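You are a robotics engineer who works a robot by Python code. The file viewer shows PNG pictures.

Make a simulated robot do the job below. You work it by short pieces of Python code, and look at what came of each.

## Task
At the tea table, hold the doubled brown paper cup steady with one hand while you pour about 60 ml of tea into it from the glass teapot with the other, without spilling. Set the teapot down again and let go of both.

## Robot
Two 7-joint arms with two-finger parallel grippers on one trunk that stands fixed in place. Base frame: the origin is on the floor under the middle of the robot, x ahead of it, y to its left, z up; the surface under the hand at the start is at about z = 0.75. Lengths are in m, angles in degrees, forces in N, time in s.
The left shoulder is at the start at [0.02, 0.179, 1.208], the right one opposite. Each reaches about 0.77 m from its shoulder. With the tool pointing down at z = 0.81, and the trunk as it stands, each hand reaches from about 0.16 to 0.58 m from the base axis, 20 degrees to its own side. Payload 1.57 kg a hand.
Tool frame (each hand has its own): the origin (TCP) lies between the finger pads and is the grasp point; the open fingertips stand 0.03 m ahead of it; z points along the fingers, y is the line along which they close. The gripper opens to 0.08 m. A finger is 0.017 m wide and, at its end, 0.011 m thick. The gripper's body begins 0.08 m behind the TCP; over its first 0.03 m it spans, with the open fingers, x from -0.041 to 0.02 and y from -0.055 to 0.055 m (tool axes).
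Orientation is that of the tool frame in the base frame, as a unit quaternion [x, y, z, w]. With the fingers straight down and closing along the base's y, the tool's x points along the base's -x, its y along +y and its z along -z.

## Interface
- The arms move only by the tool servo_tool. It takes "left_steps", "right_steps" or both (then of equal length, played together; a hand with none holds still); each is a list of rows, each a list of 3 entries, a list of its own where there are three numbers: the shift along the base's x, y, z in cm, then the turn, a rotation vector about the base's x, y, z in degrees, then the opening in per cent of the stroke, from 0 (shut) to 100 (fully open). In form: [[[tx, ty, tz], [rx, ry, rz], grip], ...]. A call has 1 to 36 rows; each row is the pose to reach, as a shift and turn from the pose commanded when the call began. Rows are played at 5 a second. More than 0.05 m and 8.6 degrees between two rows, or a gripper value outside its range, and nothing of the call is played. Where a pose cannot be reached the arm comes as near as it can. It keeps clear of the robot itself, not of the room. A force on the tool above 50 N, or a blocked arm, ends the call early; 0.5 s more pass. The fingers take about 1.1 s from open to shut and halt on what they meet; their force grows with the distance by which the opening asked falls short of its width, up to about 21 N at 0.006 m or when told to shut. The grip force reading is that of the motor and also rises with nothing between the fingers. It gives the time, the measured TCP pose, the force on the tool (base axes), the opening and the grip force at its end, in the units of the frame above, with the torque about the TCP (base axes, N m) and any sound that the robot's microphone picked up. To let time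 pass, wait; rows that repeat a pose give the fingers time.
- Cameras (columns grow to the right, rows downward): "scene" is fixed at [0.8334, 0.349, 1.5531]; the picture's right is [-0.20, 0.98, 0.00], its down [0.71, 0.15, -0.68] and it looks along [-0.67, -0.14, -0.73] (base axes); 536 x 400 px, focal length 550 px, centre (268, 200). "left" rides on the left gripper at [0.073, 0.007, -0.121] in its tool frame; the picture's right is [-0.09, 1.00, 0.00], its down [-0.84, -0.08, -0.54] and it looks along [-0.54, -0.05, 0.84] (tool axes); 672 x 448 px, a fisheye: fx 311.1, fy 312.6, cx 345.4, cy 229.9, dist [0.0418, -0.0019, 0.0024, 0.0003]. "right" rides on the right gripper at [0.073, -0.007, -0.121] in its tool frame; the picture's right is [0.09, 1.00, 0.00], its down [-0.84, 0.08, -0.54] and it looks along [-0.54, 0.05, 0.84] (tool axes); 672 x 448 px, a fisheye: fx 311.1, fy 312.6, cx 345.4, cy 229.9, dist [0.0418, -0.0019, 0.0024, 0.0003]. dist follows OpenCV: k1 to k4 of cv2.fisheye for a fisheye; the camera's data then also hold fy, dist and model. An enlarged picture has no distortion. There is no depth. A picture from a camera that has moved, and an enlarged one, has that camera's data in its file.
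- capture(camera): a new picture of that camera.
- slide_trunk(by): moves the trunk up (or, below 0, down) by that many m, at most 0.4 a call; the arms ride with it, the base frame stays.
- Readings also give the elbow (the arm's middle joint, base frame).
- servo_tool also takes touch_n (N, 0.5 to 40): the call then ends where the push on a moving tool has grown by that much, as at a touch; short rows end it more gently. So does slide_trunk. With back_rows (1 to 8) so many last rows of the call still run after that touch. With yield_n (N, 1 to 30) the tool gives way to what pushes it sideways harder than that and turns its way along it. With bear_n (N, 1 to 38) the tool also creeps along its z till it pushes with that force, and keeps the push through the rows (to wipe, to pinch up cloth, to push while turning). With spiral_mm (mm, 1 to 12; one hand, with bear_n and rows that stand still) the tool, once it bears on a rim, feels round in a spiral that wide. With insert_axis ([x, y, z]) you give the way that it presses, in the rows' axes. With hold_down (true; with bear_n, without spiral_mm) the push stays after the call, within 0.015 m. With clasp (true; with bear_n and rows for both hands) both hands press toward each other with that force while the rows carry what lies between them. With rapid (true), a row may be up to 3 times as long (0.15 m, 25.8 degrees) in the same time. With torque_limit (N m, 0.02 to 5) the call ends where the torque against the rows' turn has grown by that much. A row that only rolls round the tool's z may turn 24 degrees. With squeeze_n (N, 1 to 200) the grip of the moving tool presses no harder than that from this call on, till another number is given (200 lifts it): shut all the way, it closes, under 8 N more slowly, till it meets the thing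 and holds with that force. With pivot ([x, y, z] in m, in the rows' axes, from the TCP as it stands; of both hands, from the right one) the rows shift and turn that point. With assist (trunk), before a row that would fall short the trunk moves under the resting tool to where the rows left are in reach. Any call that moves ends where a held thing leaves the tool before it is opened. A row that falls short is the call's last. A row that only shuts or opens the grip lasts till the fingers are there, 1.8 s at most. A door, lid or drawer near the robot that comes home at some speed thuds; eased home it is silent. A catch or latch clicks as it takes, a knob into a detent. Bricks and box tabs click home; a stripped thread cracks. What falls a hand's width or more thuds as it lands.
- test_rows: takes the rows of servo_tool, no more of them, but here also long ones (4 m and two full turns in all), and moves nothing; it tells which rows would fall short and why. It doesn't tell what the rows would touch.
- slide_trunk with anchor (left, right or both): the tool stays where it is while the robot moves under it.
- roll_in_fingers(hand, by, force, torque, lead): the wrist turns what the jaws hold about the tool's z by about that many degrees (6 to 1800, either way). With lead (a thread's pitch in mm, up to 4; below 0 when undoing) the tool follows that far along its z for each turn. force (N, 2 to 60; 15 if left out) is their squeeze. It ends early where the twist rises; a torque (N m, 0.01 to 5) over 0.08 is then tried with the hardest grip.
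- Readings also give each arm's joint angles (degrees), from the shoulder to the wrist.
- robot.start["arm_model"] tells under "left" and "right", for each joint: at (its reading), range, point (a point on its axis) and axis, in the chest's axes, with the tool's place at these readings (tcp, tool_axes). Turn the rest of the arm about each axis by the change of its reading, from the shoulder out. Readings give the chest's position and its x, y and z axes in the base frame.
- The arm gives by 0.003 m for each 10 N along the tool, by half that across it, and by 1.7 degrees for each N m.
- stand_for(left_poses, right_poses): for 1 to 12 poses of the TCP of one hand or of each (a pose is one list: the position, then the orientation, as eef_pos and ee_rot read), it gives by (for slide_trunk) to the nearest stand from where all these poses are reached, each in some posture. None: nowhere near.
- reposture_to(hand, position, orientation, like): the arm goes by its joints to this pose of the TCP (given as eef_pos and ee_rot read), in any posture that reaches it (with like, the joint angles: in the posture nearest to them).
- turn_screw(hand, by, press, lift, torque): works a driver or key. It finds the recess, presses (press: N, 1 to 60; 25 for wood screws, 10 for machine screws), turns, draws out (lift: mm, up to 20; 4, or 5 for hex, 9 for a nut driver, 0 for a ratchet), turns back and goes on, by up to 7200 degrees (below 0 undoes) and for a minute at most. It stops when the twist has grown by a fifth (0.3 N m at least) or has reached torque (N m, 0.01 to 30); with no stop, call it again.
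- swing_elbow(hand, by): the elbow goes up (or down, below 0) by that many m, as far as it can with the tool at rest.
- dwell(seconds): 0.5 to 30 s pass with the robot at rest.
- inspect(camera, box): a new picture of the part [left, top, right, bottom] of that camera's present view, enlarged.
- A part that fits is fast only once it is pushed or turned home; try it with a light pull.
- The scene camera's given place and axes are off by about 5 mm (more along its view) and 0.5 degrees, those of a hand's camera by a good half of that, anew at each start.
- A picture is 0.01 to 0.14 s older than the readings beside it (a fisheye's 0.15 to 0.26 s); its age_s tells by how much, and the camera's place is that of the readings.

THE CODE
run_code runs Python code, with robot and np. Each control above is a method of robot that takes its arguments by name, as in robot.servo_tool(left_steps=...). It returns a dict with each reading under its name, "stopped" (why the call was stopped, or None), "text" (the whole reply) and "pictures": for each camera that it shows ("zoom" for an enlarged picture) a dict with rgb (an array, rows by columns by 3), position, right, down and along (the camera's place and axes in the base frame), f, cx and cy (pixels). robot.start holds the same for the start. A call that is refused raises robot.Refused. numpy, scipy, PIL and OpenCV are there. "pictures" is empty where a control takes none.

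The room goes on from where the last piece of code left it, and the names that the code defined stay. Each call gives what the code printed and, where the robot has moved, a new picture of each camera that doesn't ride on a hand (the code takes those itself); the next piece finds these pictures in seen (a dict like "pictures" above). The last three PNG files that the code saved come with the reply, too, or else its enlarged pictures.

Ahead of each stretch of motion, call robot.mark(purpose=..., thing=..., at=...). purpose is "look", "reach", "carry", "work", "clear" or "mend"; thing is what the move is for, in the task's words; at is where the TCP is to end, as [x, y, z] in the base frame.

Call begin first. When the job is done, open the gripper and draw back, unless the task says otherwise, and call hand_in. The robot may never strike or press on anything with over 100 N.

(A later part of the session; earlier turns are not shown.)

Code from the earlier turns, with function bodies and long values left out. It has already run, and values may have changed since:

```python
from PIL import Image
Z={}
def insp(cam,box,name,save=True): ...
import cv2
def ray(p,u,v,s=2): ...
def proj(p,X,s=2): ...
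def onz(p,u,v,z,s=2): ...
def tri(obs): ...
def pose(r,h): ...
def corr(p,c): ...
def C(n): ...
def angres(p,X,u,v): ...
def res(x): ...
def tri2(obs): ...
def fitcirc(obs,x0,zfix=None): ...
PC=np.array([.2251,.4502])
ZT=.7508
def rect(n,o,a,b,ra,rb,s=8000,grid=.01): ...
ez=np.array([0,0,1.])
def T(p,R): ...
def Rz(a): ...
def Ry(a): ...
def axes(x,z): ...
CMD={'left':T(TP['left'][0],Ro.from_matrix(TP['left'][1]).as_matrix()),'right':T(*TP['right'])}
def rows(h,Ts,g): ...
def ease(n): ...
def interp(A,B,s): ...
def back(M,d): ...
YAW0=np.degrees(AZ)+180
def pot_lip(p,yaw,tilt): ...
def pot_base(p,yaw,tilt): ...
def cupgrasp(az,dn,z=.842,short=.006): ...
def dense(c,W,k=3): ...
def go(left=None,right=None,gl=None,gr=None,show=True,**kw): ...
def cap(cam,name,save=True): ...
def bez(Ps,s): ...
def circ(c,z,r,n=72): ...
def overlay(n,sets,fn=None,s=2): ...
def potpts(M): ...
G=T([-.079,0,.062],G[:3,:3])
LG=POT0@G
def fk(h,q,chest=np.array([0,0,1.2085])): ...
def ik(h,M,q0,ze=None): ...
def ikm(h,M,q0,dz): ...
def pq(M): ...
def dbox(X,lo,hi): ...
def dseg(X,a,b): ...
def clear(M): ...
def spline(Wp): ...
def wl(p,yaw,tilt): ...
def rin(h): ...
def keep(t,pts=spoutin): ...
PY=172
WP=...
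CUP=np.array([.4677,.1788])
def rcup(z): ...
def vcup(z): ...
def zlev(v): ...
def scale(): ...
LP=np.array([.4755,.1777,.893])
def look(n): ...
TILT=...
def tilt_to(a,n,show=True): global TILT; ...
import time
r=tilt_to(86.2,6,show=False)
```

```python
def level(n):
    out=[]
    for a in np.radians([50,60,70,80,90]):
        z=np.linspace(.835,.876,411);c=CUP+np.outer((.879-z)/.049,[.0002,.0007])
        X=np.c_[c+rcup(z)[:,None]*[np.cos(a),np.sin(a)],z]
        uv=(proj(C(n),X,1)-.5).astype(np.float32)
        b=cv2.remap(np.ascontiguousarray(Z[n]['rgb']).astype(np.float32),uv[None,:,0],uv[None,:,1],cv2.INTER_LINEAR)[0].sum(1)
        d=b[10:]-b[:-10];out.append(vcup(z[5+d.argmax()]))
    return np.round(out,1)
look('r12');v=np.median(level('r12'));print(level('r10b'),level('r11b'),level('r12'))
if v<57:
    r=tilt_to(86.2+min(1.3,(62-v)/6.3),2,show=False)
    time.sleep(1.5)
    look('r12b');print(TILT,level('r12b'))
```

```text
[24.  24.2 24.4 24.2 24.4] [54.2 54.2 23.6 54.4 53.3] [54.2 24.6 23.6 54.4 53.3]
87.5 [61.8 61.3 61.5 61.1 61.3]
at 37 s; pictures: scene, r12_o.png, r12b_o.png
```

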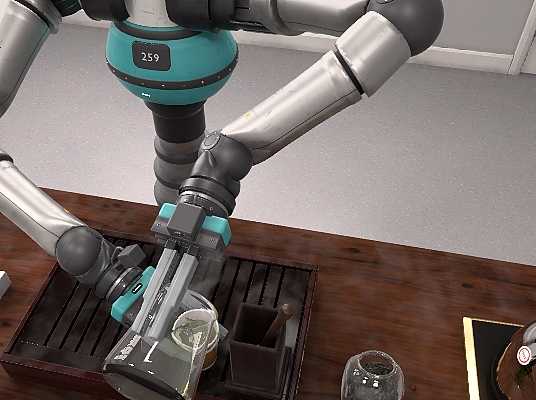

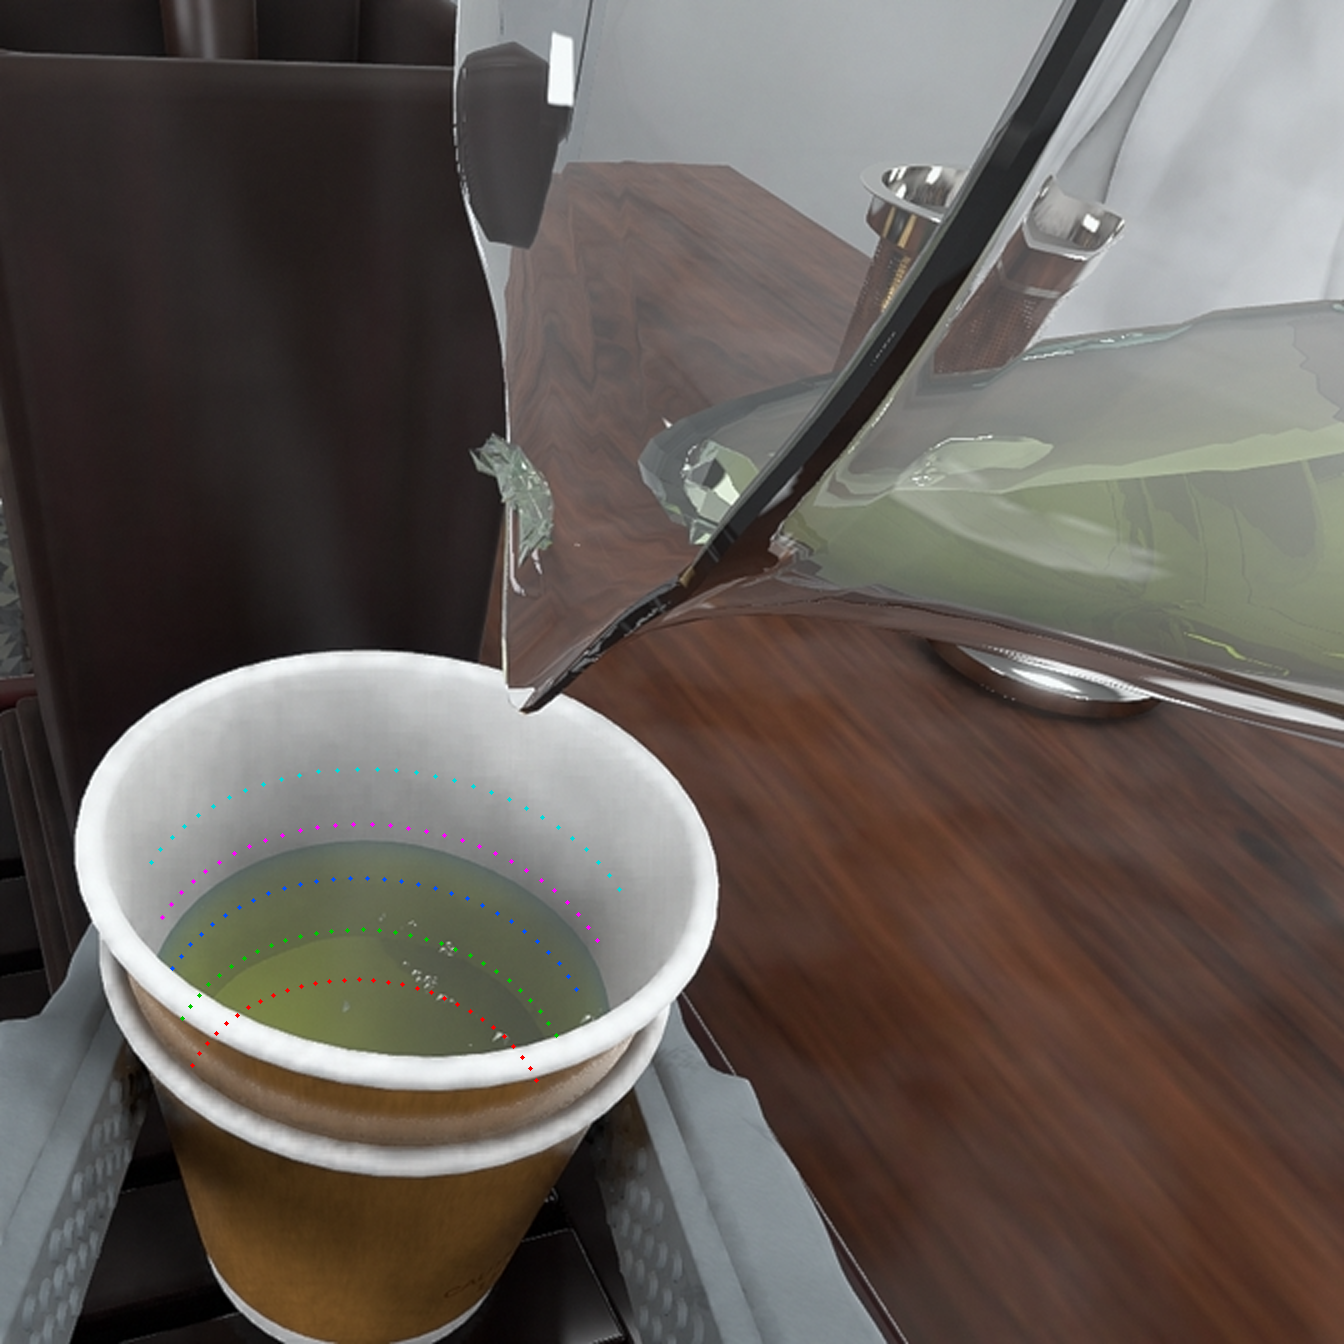

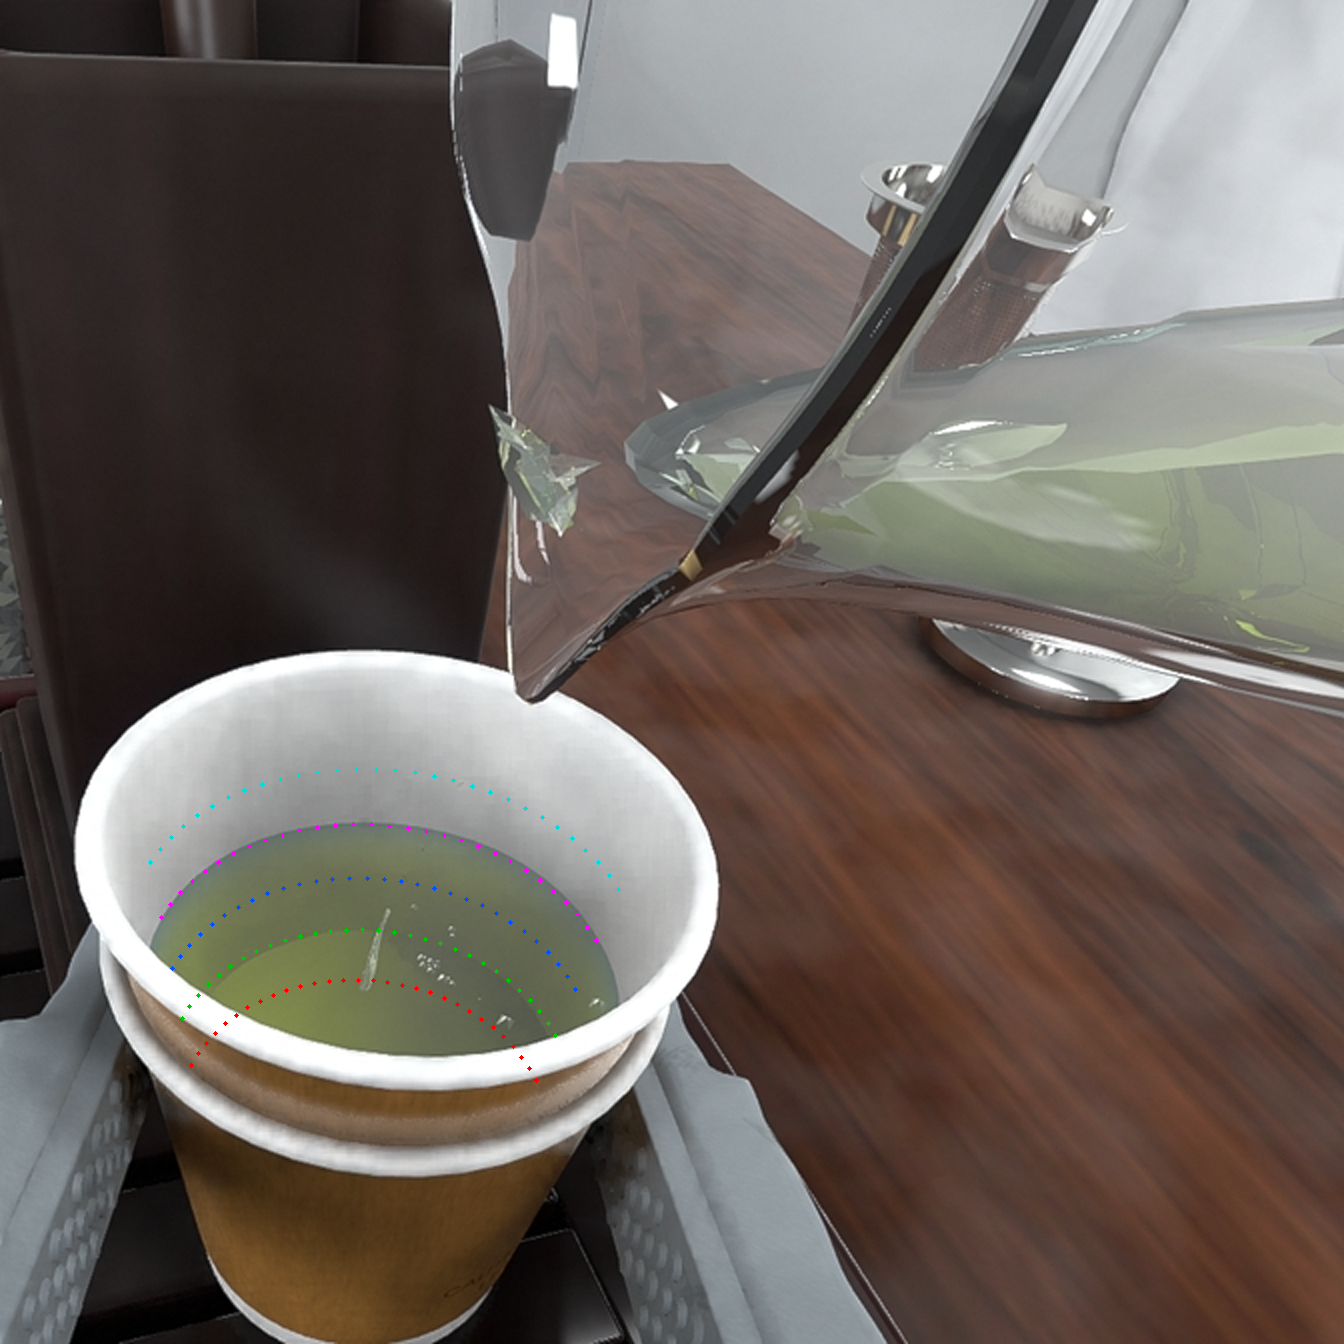

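```python
s=ease(11)
Pp=[pot_lip(LP+(np.array([.477,.1776,.910])-LP)*u**2,PY,TILT+(57-TILT)*u) for u in s];W=[M@G for M in Pp]
ret,L=spline([[*PC,ZT+.010,YAW0,0]]+WP)
Pr=ret(1-ease(36))
print(np.min([clear(M) for M in Pp+Pr],0).round(0))
t=robot.test_rows(left_steps=rows('left',W+[M@G for M in ret(np.linspace(1,0,25))],0))['text'];print(t)
if t.startswith('every'):
    r=go(left=W,gl=0,show=False);TILT=57
    look('r13');print(level('r13'),r['left_joint angles'])
    W=[M@G for M in Pr]
    t=robot.test_rows(left_steps=rows('left',W,0))['text'];print(t)
    if t.startswith('every') and not r['stopped']:
        robot.mark(purpose='carry',thing='glass teapot',at=LG[:3,3].round(4).tolist())
        r=go(left=W,gl=0)
        insp('left',[225,0,475,300],'l14_h',False);overlay('l14_h',potpts(Pr[-1]))
        insp('scene',[330,170,516,310],'s14_pot',False);overlay('s14_pot',potpts(Pr[-1]))
```

```text
[ 17.  40.  55.  12.  30. 114.]
every row is in reach
[61.3 31.2 61.8 60.6 61.1] [-57.1, 146.7, 41.8, 92.8, 72.3, -31.7, 66.6]
every row is in reach
left err mm [-0.   0.9  1.4] deg [ 0.16 -0.11 -0.16]
clock: 46.9
left_eef_pos: [0.2831, 0.5047, 0.8242]
left_ee_rot: [-0.361, 0.927, -0.037, -0.096]
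left_force: [-0.4, 0.4, -1.9]
left_wrist_torque: [0.18, -0.19, -0.01]
left_finger_gap: 0.0086
left_grip_force: 21.2
left_joint angles: [-51.1, 99.6, 21.3, 77.6, 110.4, -72.3, 30.0]
left_elbow: [0.0821, 0.465, 1.1494]
right_eef_pos: [0.467, 0.1738, 0.8427]
right_ee_rot: [0.673, 0.47, 0.468, -0.327]
right_force: [0.4, -0.8, 0.2]
right_wrist_torque: [0.0, 0.02, -0.02]
right_finger_gap: 0.0554
right_grip_force: 2.1
right_joint angles: [63.8, 16.5, -95.2, 79.1, -77.7, 4.6, -36.3]
right_elbow: [0.2773, -0.2332, 1.0053]
left joints allow a turn about the tool's z of: [200.0, -170.0]
trunk travel left (down, up): [-0.186, 0.384]
chest position: [0.0012, 0.0006, 1.1331]
chest axes: [[1.0, 0.0, -0.0002], [0.0, 1.0, -0.0002], [0.0002, 0.0002, 1.0]]
l14_h (672, 672, 3) {'position': array([0.2436, 0.477 , 0.9583]), 'right': array([-0.6073,  0.7942, -0.0188]), 'down': array([0.7373, 0.5723, 0.359 ]), 'along': array([ 0.2959,  0.2041, -0.9331]), 'f': 571.3, 'cx': 323.9, 'cy': 534.8, 'age_s': 0.217}
s14_pot (400, 536, 3) {'position': array([0.8334, 0.349 , 1.5531]), 'right': array([-0.1995,  0.9799,  0.    ]), 'down': array([ 0.7143,  0.1454, -0.6846]), 'along': array([-0.6708, -0.1365, -0.7289]), 'f': 1570.0, 'cx': -174.9, 'cy': 85.7, 'age_s': 0.084}
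at 47 s; pictures: scene, r13_o.png, l14_h_o.png, s14_pot_o.png
```

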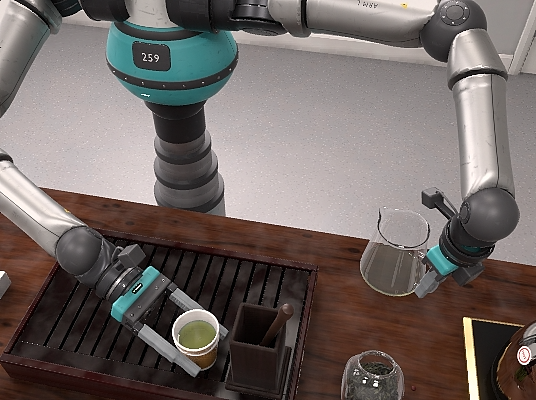

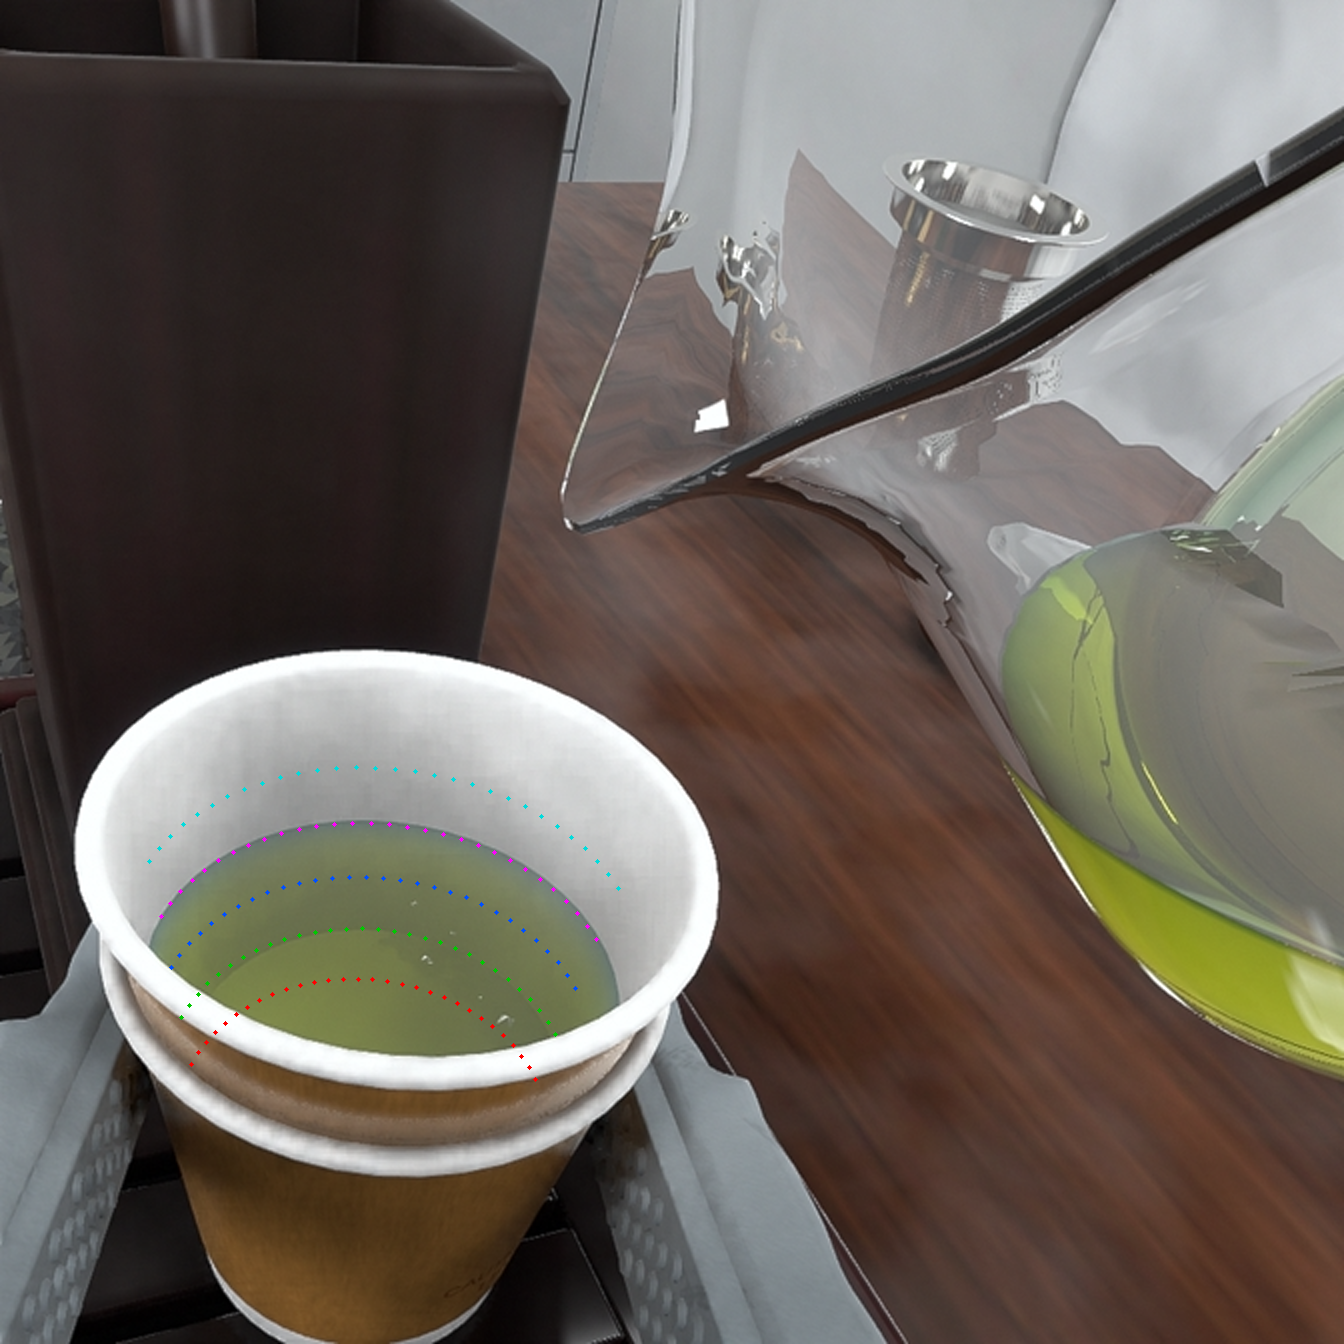

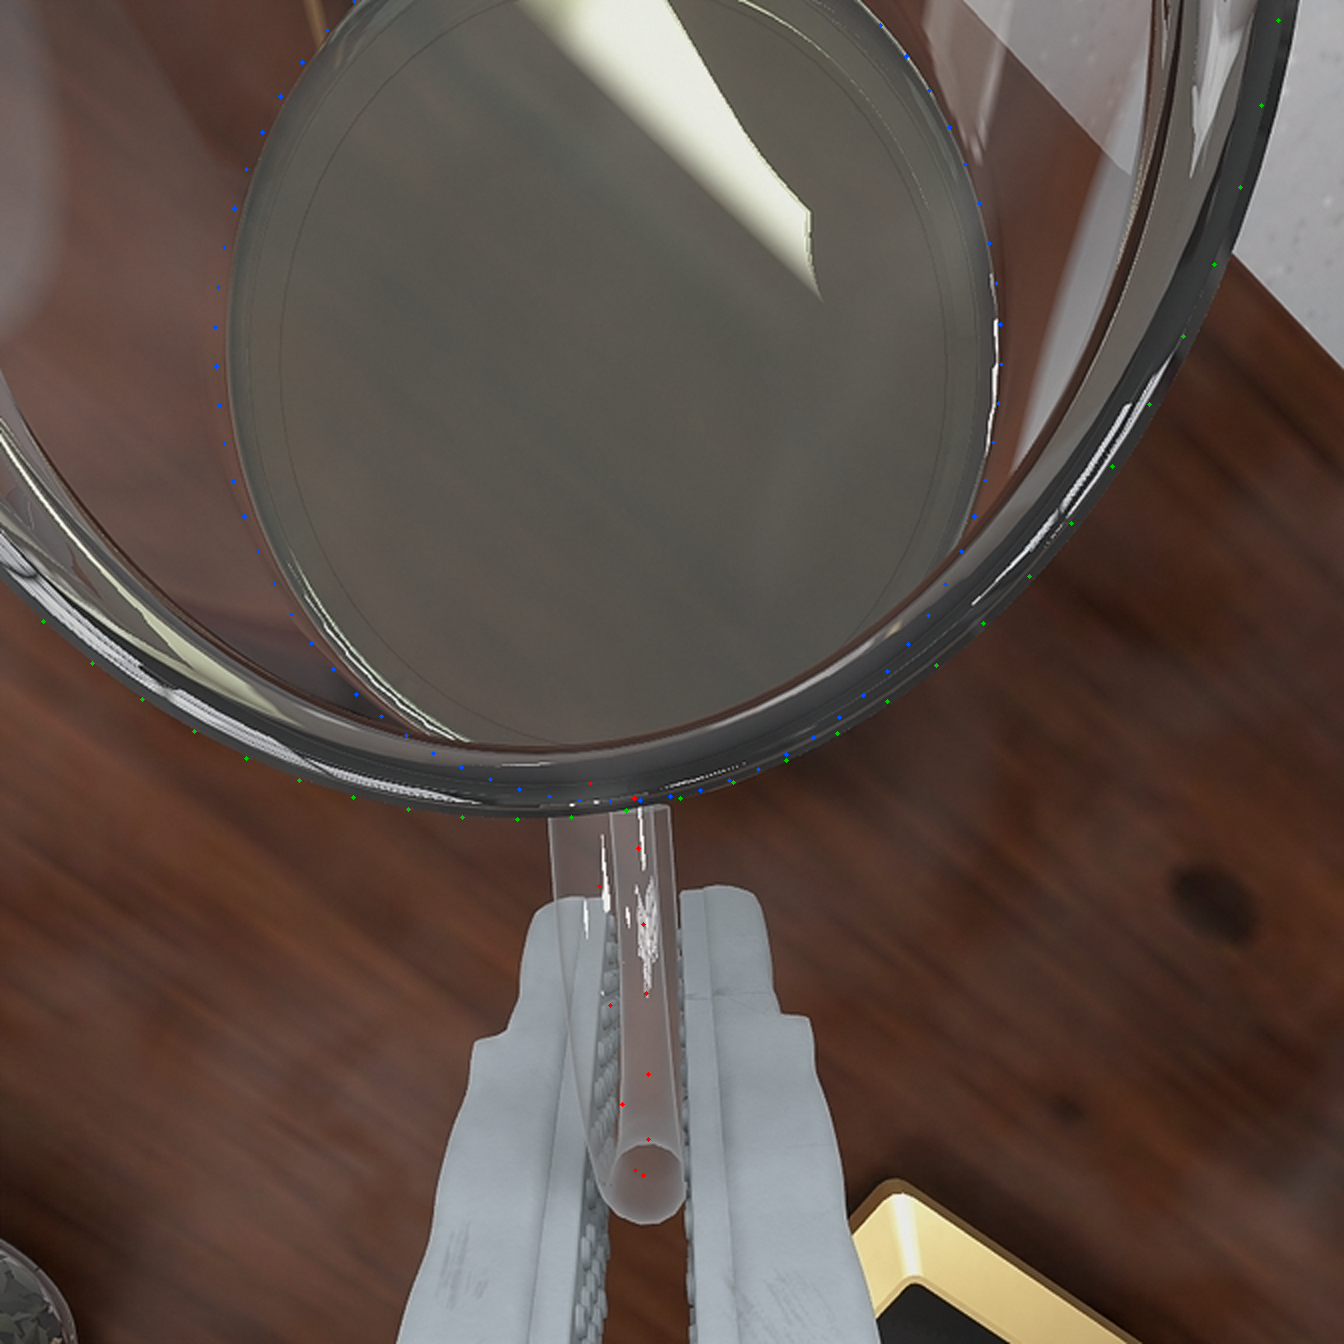

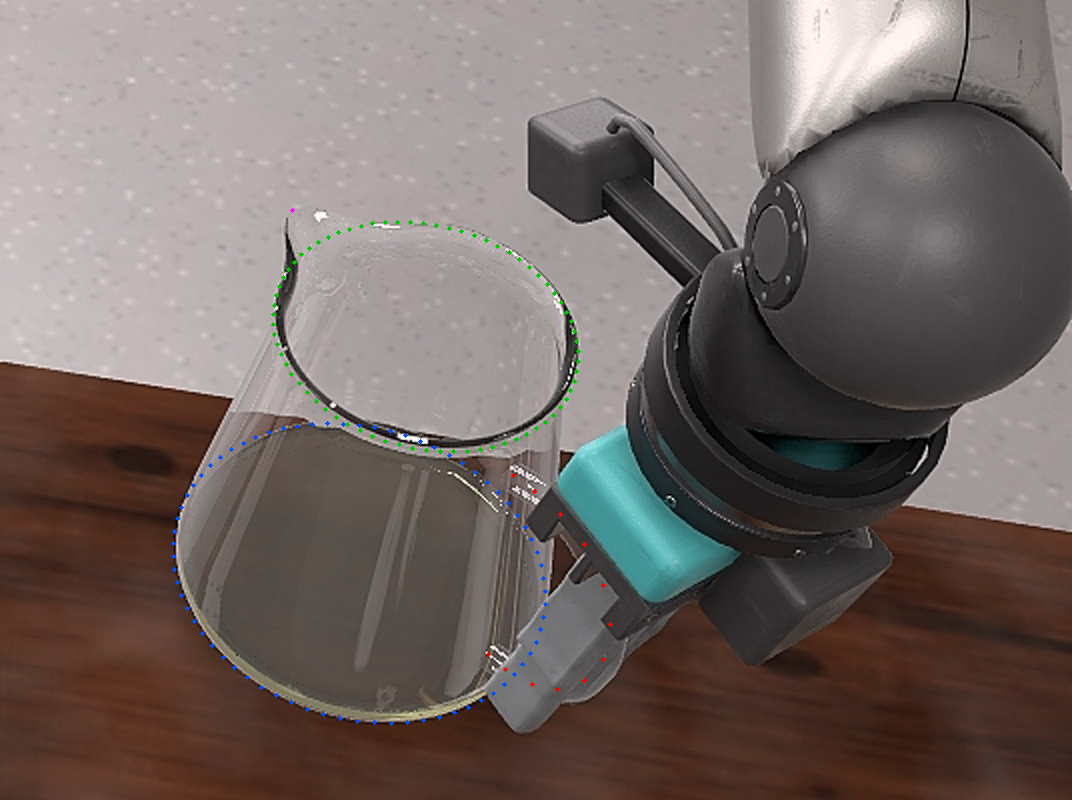

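```python
W=interp(CMD['left'],T([0,0,-.001],np.eye(3))@LG,[.3,.58,.78,.92,1])
r=go(left=W,gl=0,touch_n=4)
```

```text
left err mm [-0.1 -0.5  1.2] deg [-0.04  0.05 -0.26]
clock: 48.7
left_eef_pos: [0.283, 0.5033, 0.813]
left_ee_rot: [-0.36, 0.927, -0.038, -0.098]
left_force: [0.4, 0.2, -2.1]
left_wrist_torque: [0.1, -0.1, 0.0]
left_finger_gap: 0.0086
left_grip_force: 21.1
left_joint angles: [-52.6, 102.0, 18.3, 76.6, 114.0, -68.8, 28.5]
left_elbow: [0.0894, 0.4625, 1.149]
right_eef_pos: [0.4669, 0.1738, 0.8427]
right_ee_rot: [0.673, 0.47, 0.468, -0.327]
right_force: [0.1, -0.1, 0.4]
right_wrist_torque: [0.02, 0.01, -0.01]
right_finger_gap: 0.0554
right_grip_force: 2.1
right_joint angles: [63.7, 16.5, -95.2, 79.1, -77.8, 4.6, -36.3]
right_elbow: [0.2773, -0.2332, 1.0053]
left joints allow a turn about the tool's z of: [200.0, -170.0]
trunk travel left (down, up): [-0.186, 0.384]
chest position: [0.0011, 0.0006, 1.1331]
chest axes: [[1.0, 0.0, -0.0001], [0.0, 1.0, -0.0002], [0.0001, 0.0002, 1.0]]
stopped in row 5 (left hand): the force on the tool changed by as much as was asked; the commanded pose now lies on the row's line, as far along as the tool got
at 49 s; pictures: scene
```

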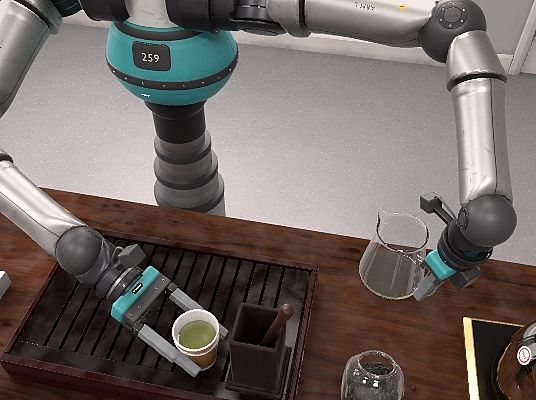

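```python
c=CMD['left'].copy();end=back(c,.17)
W=[c]+interp(c,end,ease(9))
t=robot.test_rows(left_steps=rows('left',W,45))['text'];print(t)
c2=CMD['right'].copy();end2=T([0,0,.07],np.eye(3))@back(c2,.14)
s=ease(10);W2=[c2]+[T(p,c2[:3,:3]) for p in bez([c2[:3,3],back(c2,.06)[:3,3],back(c2,.12)[:3,3],end2[:3,3]],s)]
t2=robot.test_rows(right_steps=rows('right',W2,100))['text'];print(t2)
if t.startswith('every') and t2.startswith('every'):
    robot.mark(purpose='clear',thing='glass teapot',at=end[:3,3].round(4).tolist())
    r=go(left=W,gl=45,show=False);print(r['stopped'],r['left_eef_pos'],r['left_finger_gap'])
    if not r['stopped']:
        robot.mark(purpose='clear',thing='doubled brown paper cup',at=end2[:3,3].round(4).tolist())
        r=go(right=W2,gr=97)
    cap('right','r15')
    insp('scene',[110,270,284,400],'s15_cup',False);overlay('s15_cup',[circ(CUP,.879,.032),circ(CUP+[.0001,.0003],zlev(60),rcup(zlev(60)))])
    insp('right',[40,25,230,200],'r15_pot',False)
    v=np.r_[PC,0]-C('r15')['position'];v[2]=0;print(np.linalg.norm(v),C('r15')['position']);v/=np.linalg.norm(v)
    Image.fromarray(rect('r15_pot',np.r_[PC,ZT],np.cross(v,ez),ez,(-.08,.10),(-.035,.14),s=6000)).save('h2.png')
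```

```text
every row is in reach
every row is in reach
None [0.3095, 0.5263, 0.9792] 0.0356
right err mm [ 0.8  0.9 -2.1] deg [-0.22  0.14 -0.03]
clock: 54.7
left_eef_pos: [0.3093, 0.5263, 0.9789]
left_ee_rot: [-0.36, 0.927, -0.038, -0.098]
left_force: [-0.2, -0.4, -0.2]
left_wrist_torque: [-0.01, -0.03, -0.01]
left_finger_gap: 0.0356
left_grip_force: 0.1
left_joint angles: [-31.4, 106.8, 20.9, 66.8, 113.0, -96.0, 26.2]
left_elbow: [0.0918, 0.4551, 1.201]
right_eef_pos: [0.423, 0.0513, 0.9608]
right_ee_rot: [0.672, 0.47, 0.468, -0.328]
right_force: [0.2, -0.3, -0.3]
right_wrist_torque: [-0.01, 0.0, 0.0]
right_finger_gap: 0.0777
right_grip_force: 0.0
right_joint angles: [94.8, 43.0, -116.4, 114.0, -64.3, -2.7, -31.6]
right_elbow: [0.2488, -0.3606, 1.1398]
right joints allow a turn about the tool's z of: [360.0, -170.0]
trunk travel left (down, up): [-0.186, 0.384]
chest position: [0.001, 0.0004, 1.1331]
chest axes: [[1.0, 0.0, 0.0], [0.0, 1.0, 0.0], [0.0, 0.0, 1.0]]
s15_cup (400, 536, 3) {'position': array([0.8334, 0.349 , 1.5531]), 'right': array([-0.1995,  0.9799,  0.    ]), 'down': array([ 0.7143,  0.1454, -0.6846]), 'along': array([-0.6708, -0.1365, -0.7289]), 'f': 1690.8, 'cx': 486.5, 'cy': -215.4, 'age_s': 0.093}
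r15_pot (672, 672, 3) {'position': array([ 0.3858, -0.0298,  1.0714]), 'right': array([ 0.9462, -0.3124,  0.0851]), 'down': array([-0.2024, -0.7758, -0.5976]), 'along': array([ 0.2527,  0.5482, -0.7973]), 'f': 506.8, 'cx': 868.4, 'cy': 651.1, 'age_s': 0.181}
0.5040823128853449 [ 0.388  -0.0268  1.0677]
at 55 s; pictures: scene, r15.png, s15_cup_o.png, h2.png
```

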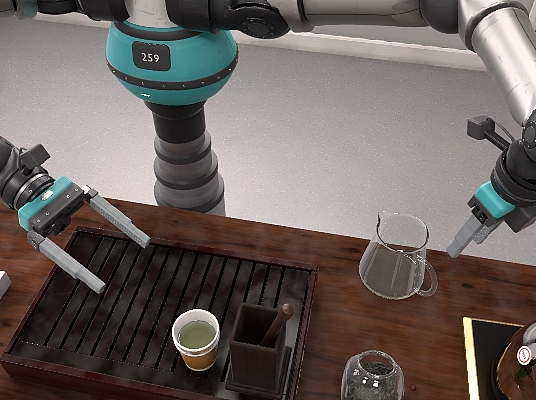

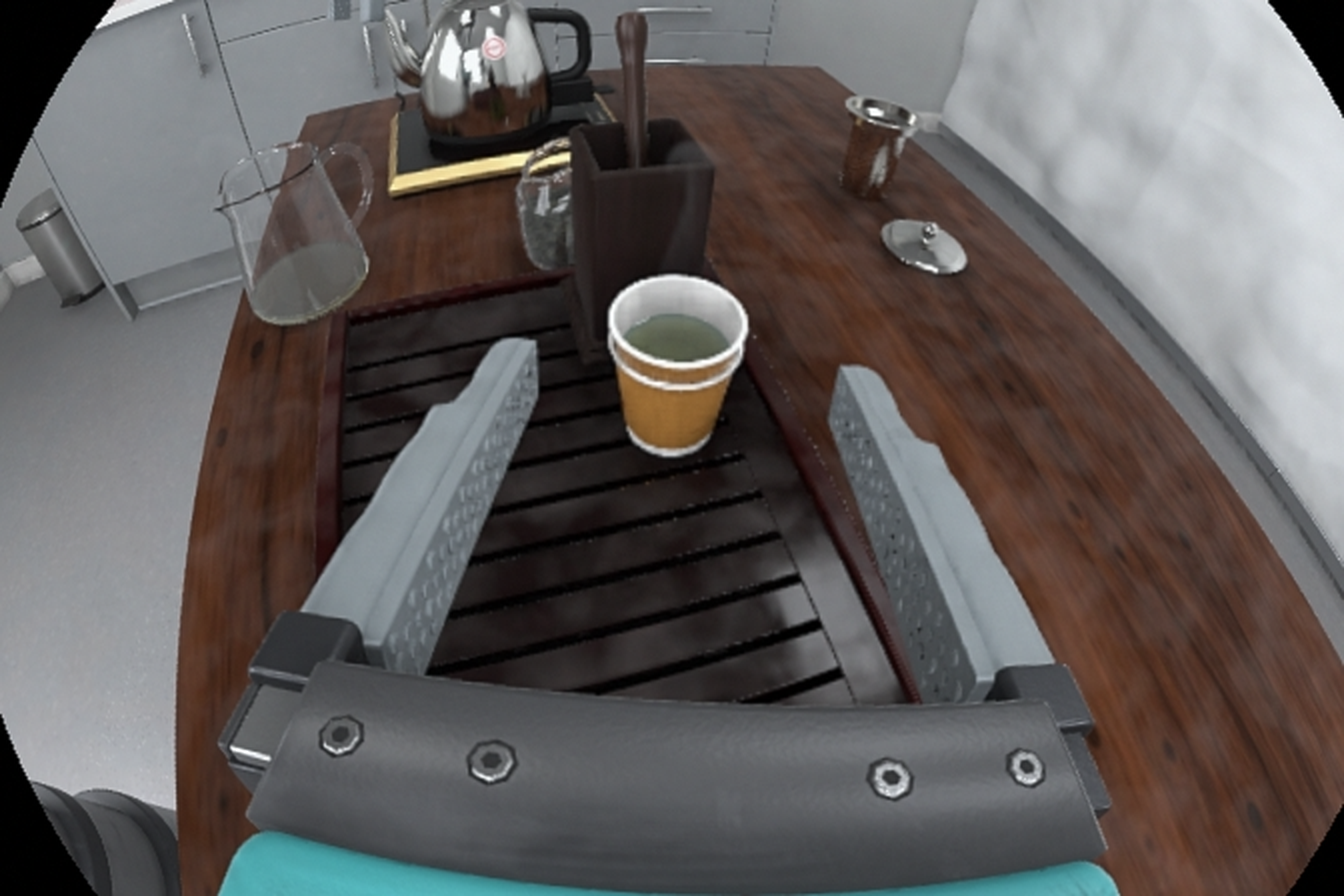

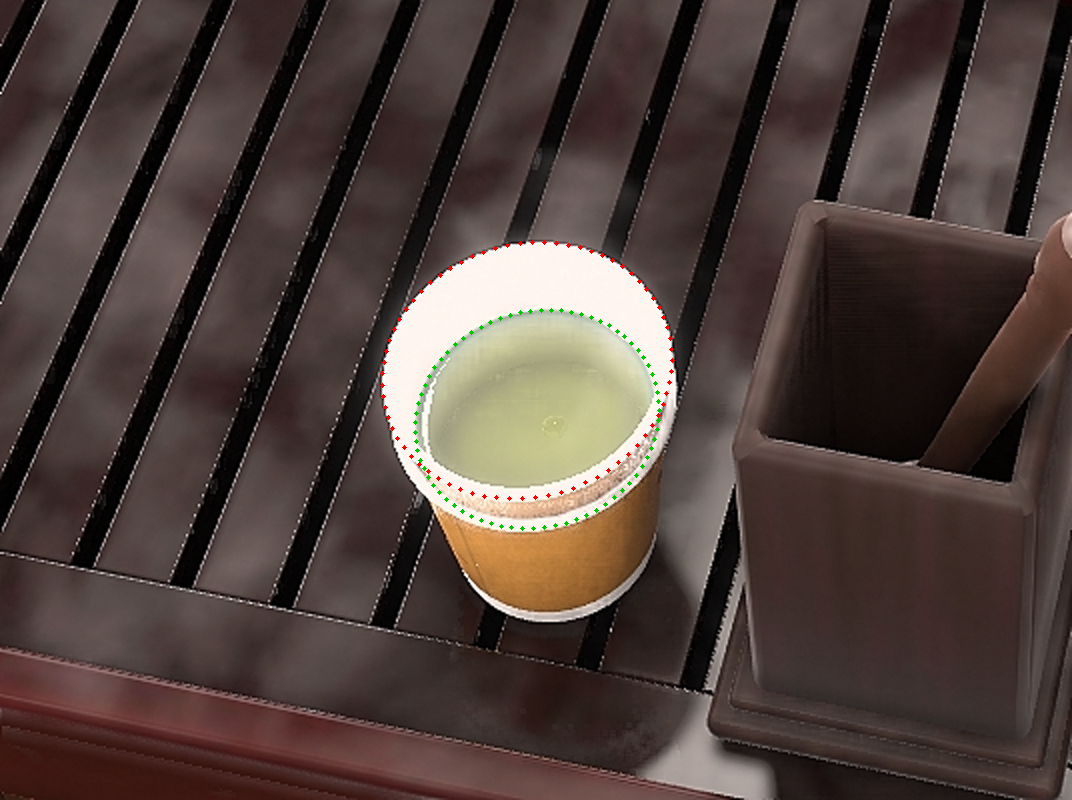

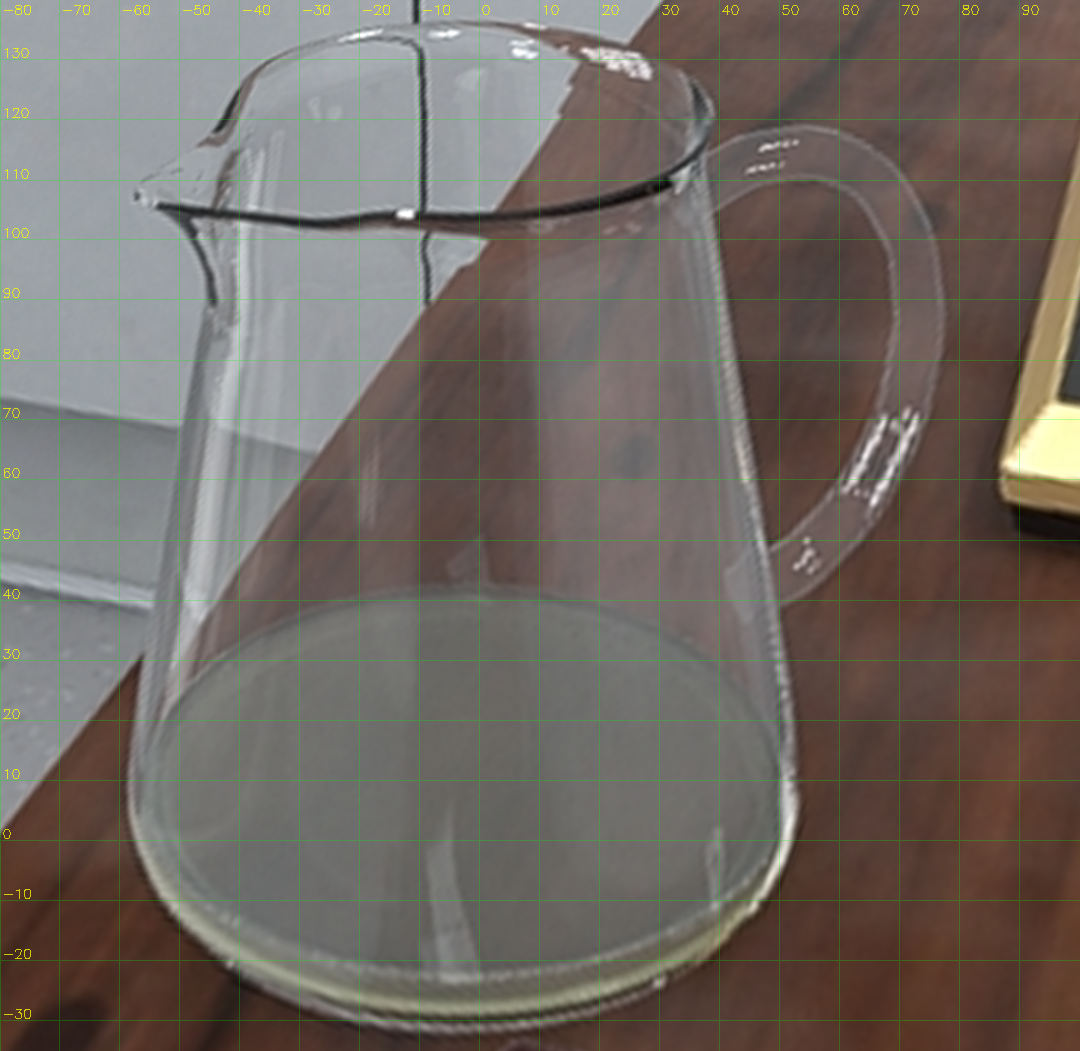

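Request:
hand_in()

```text
Handed in.
```

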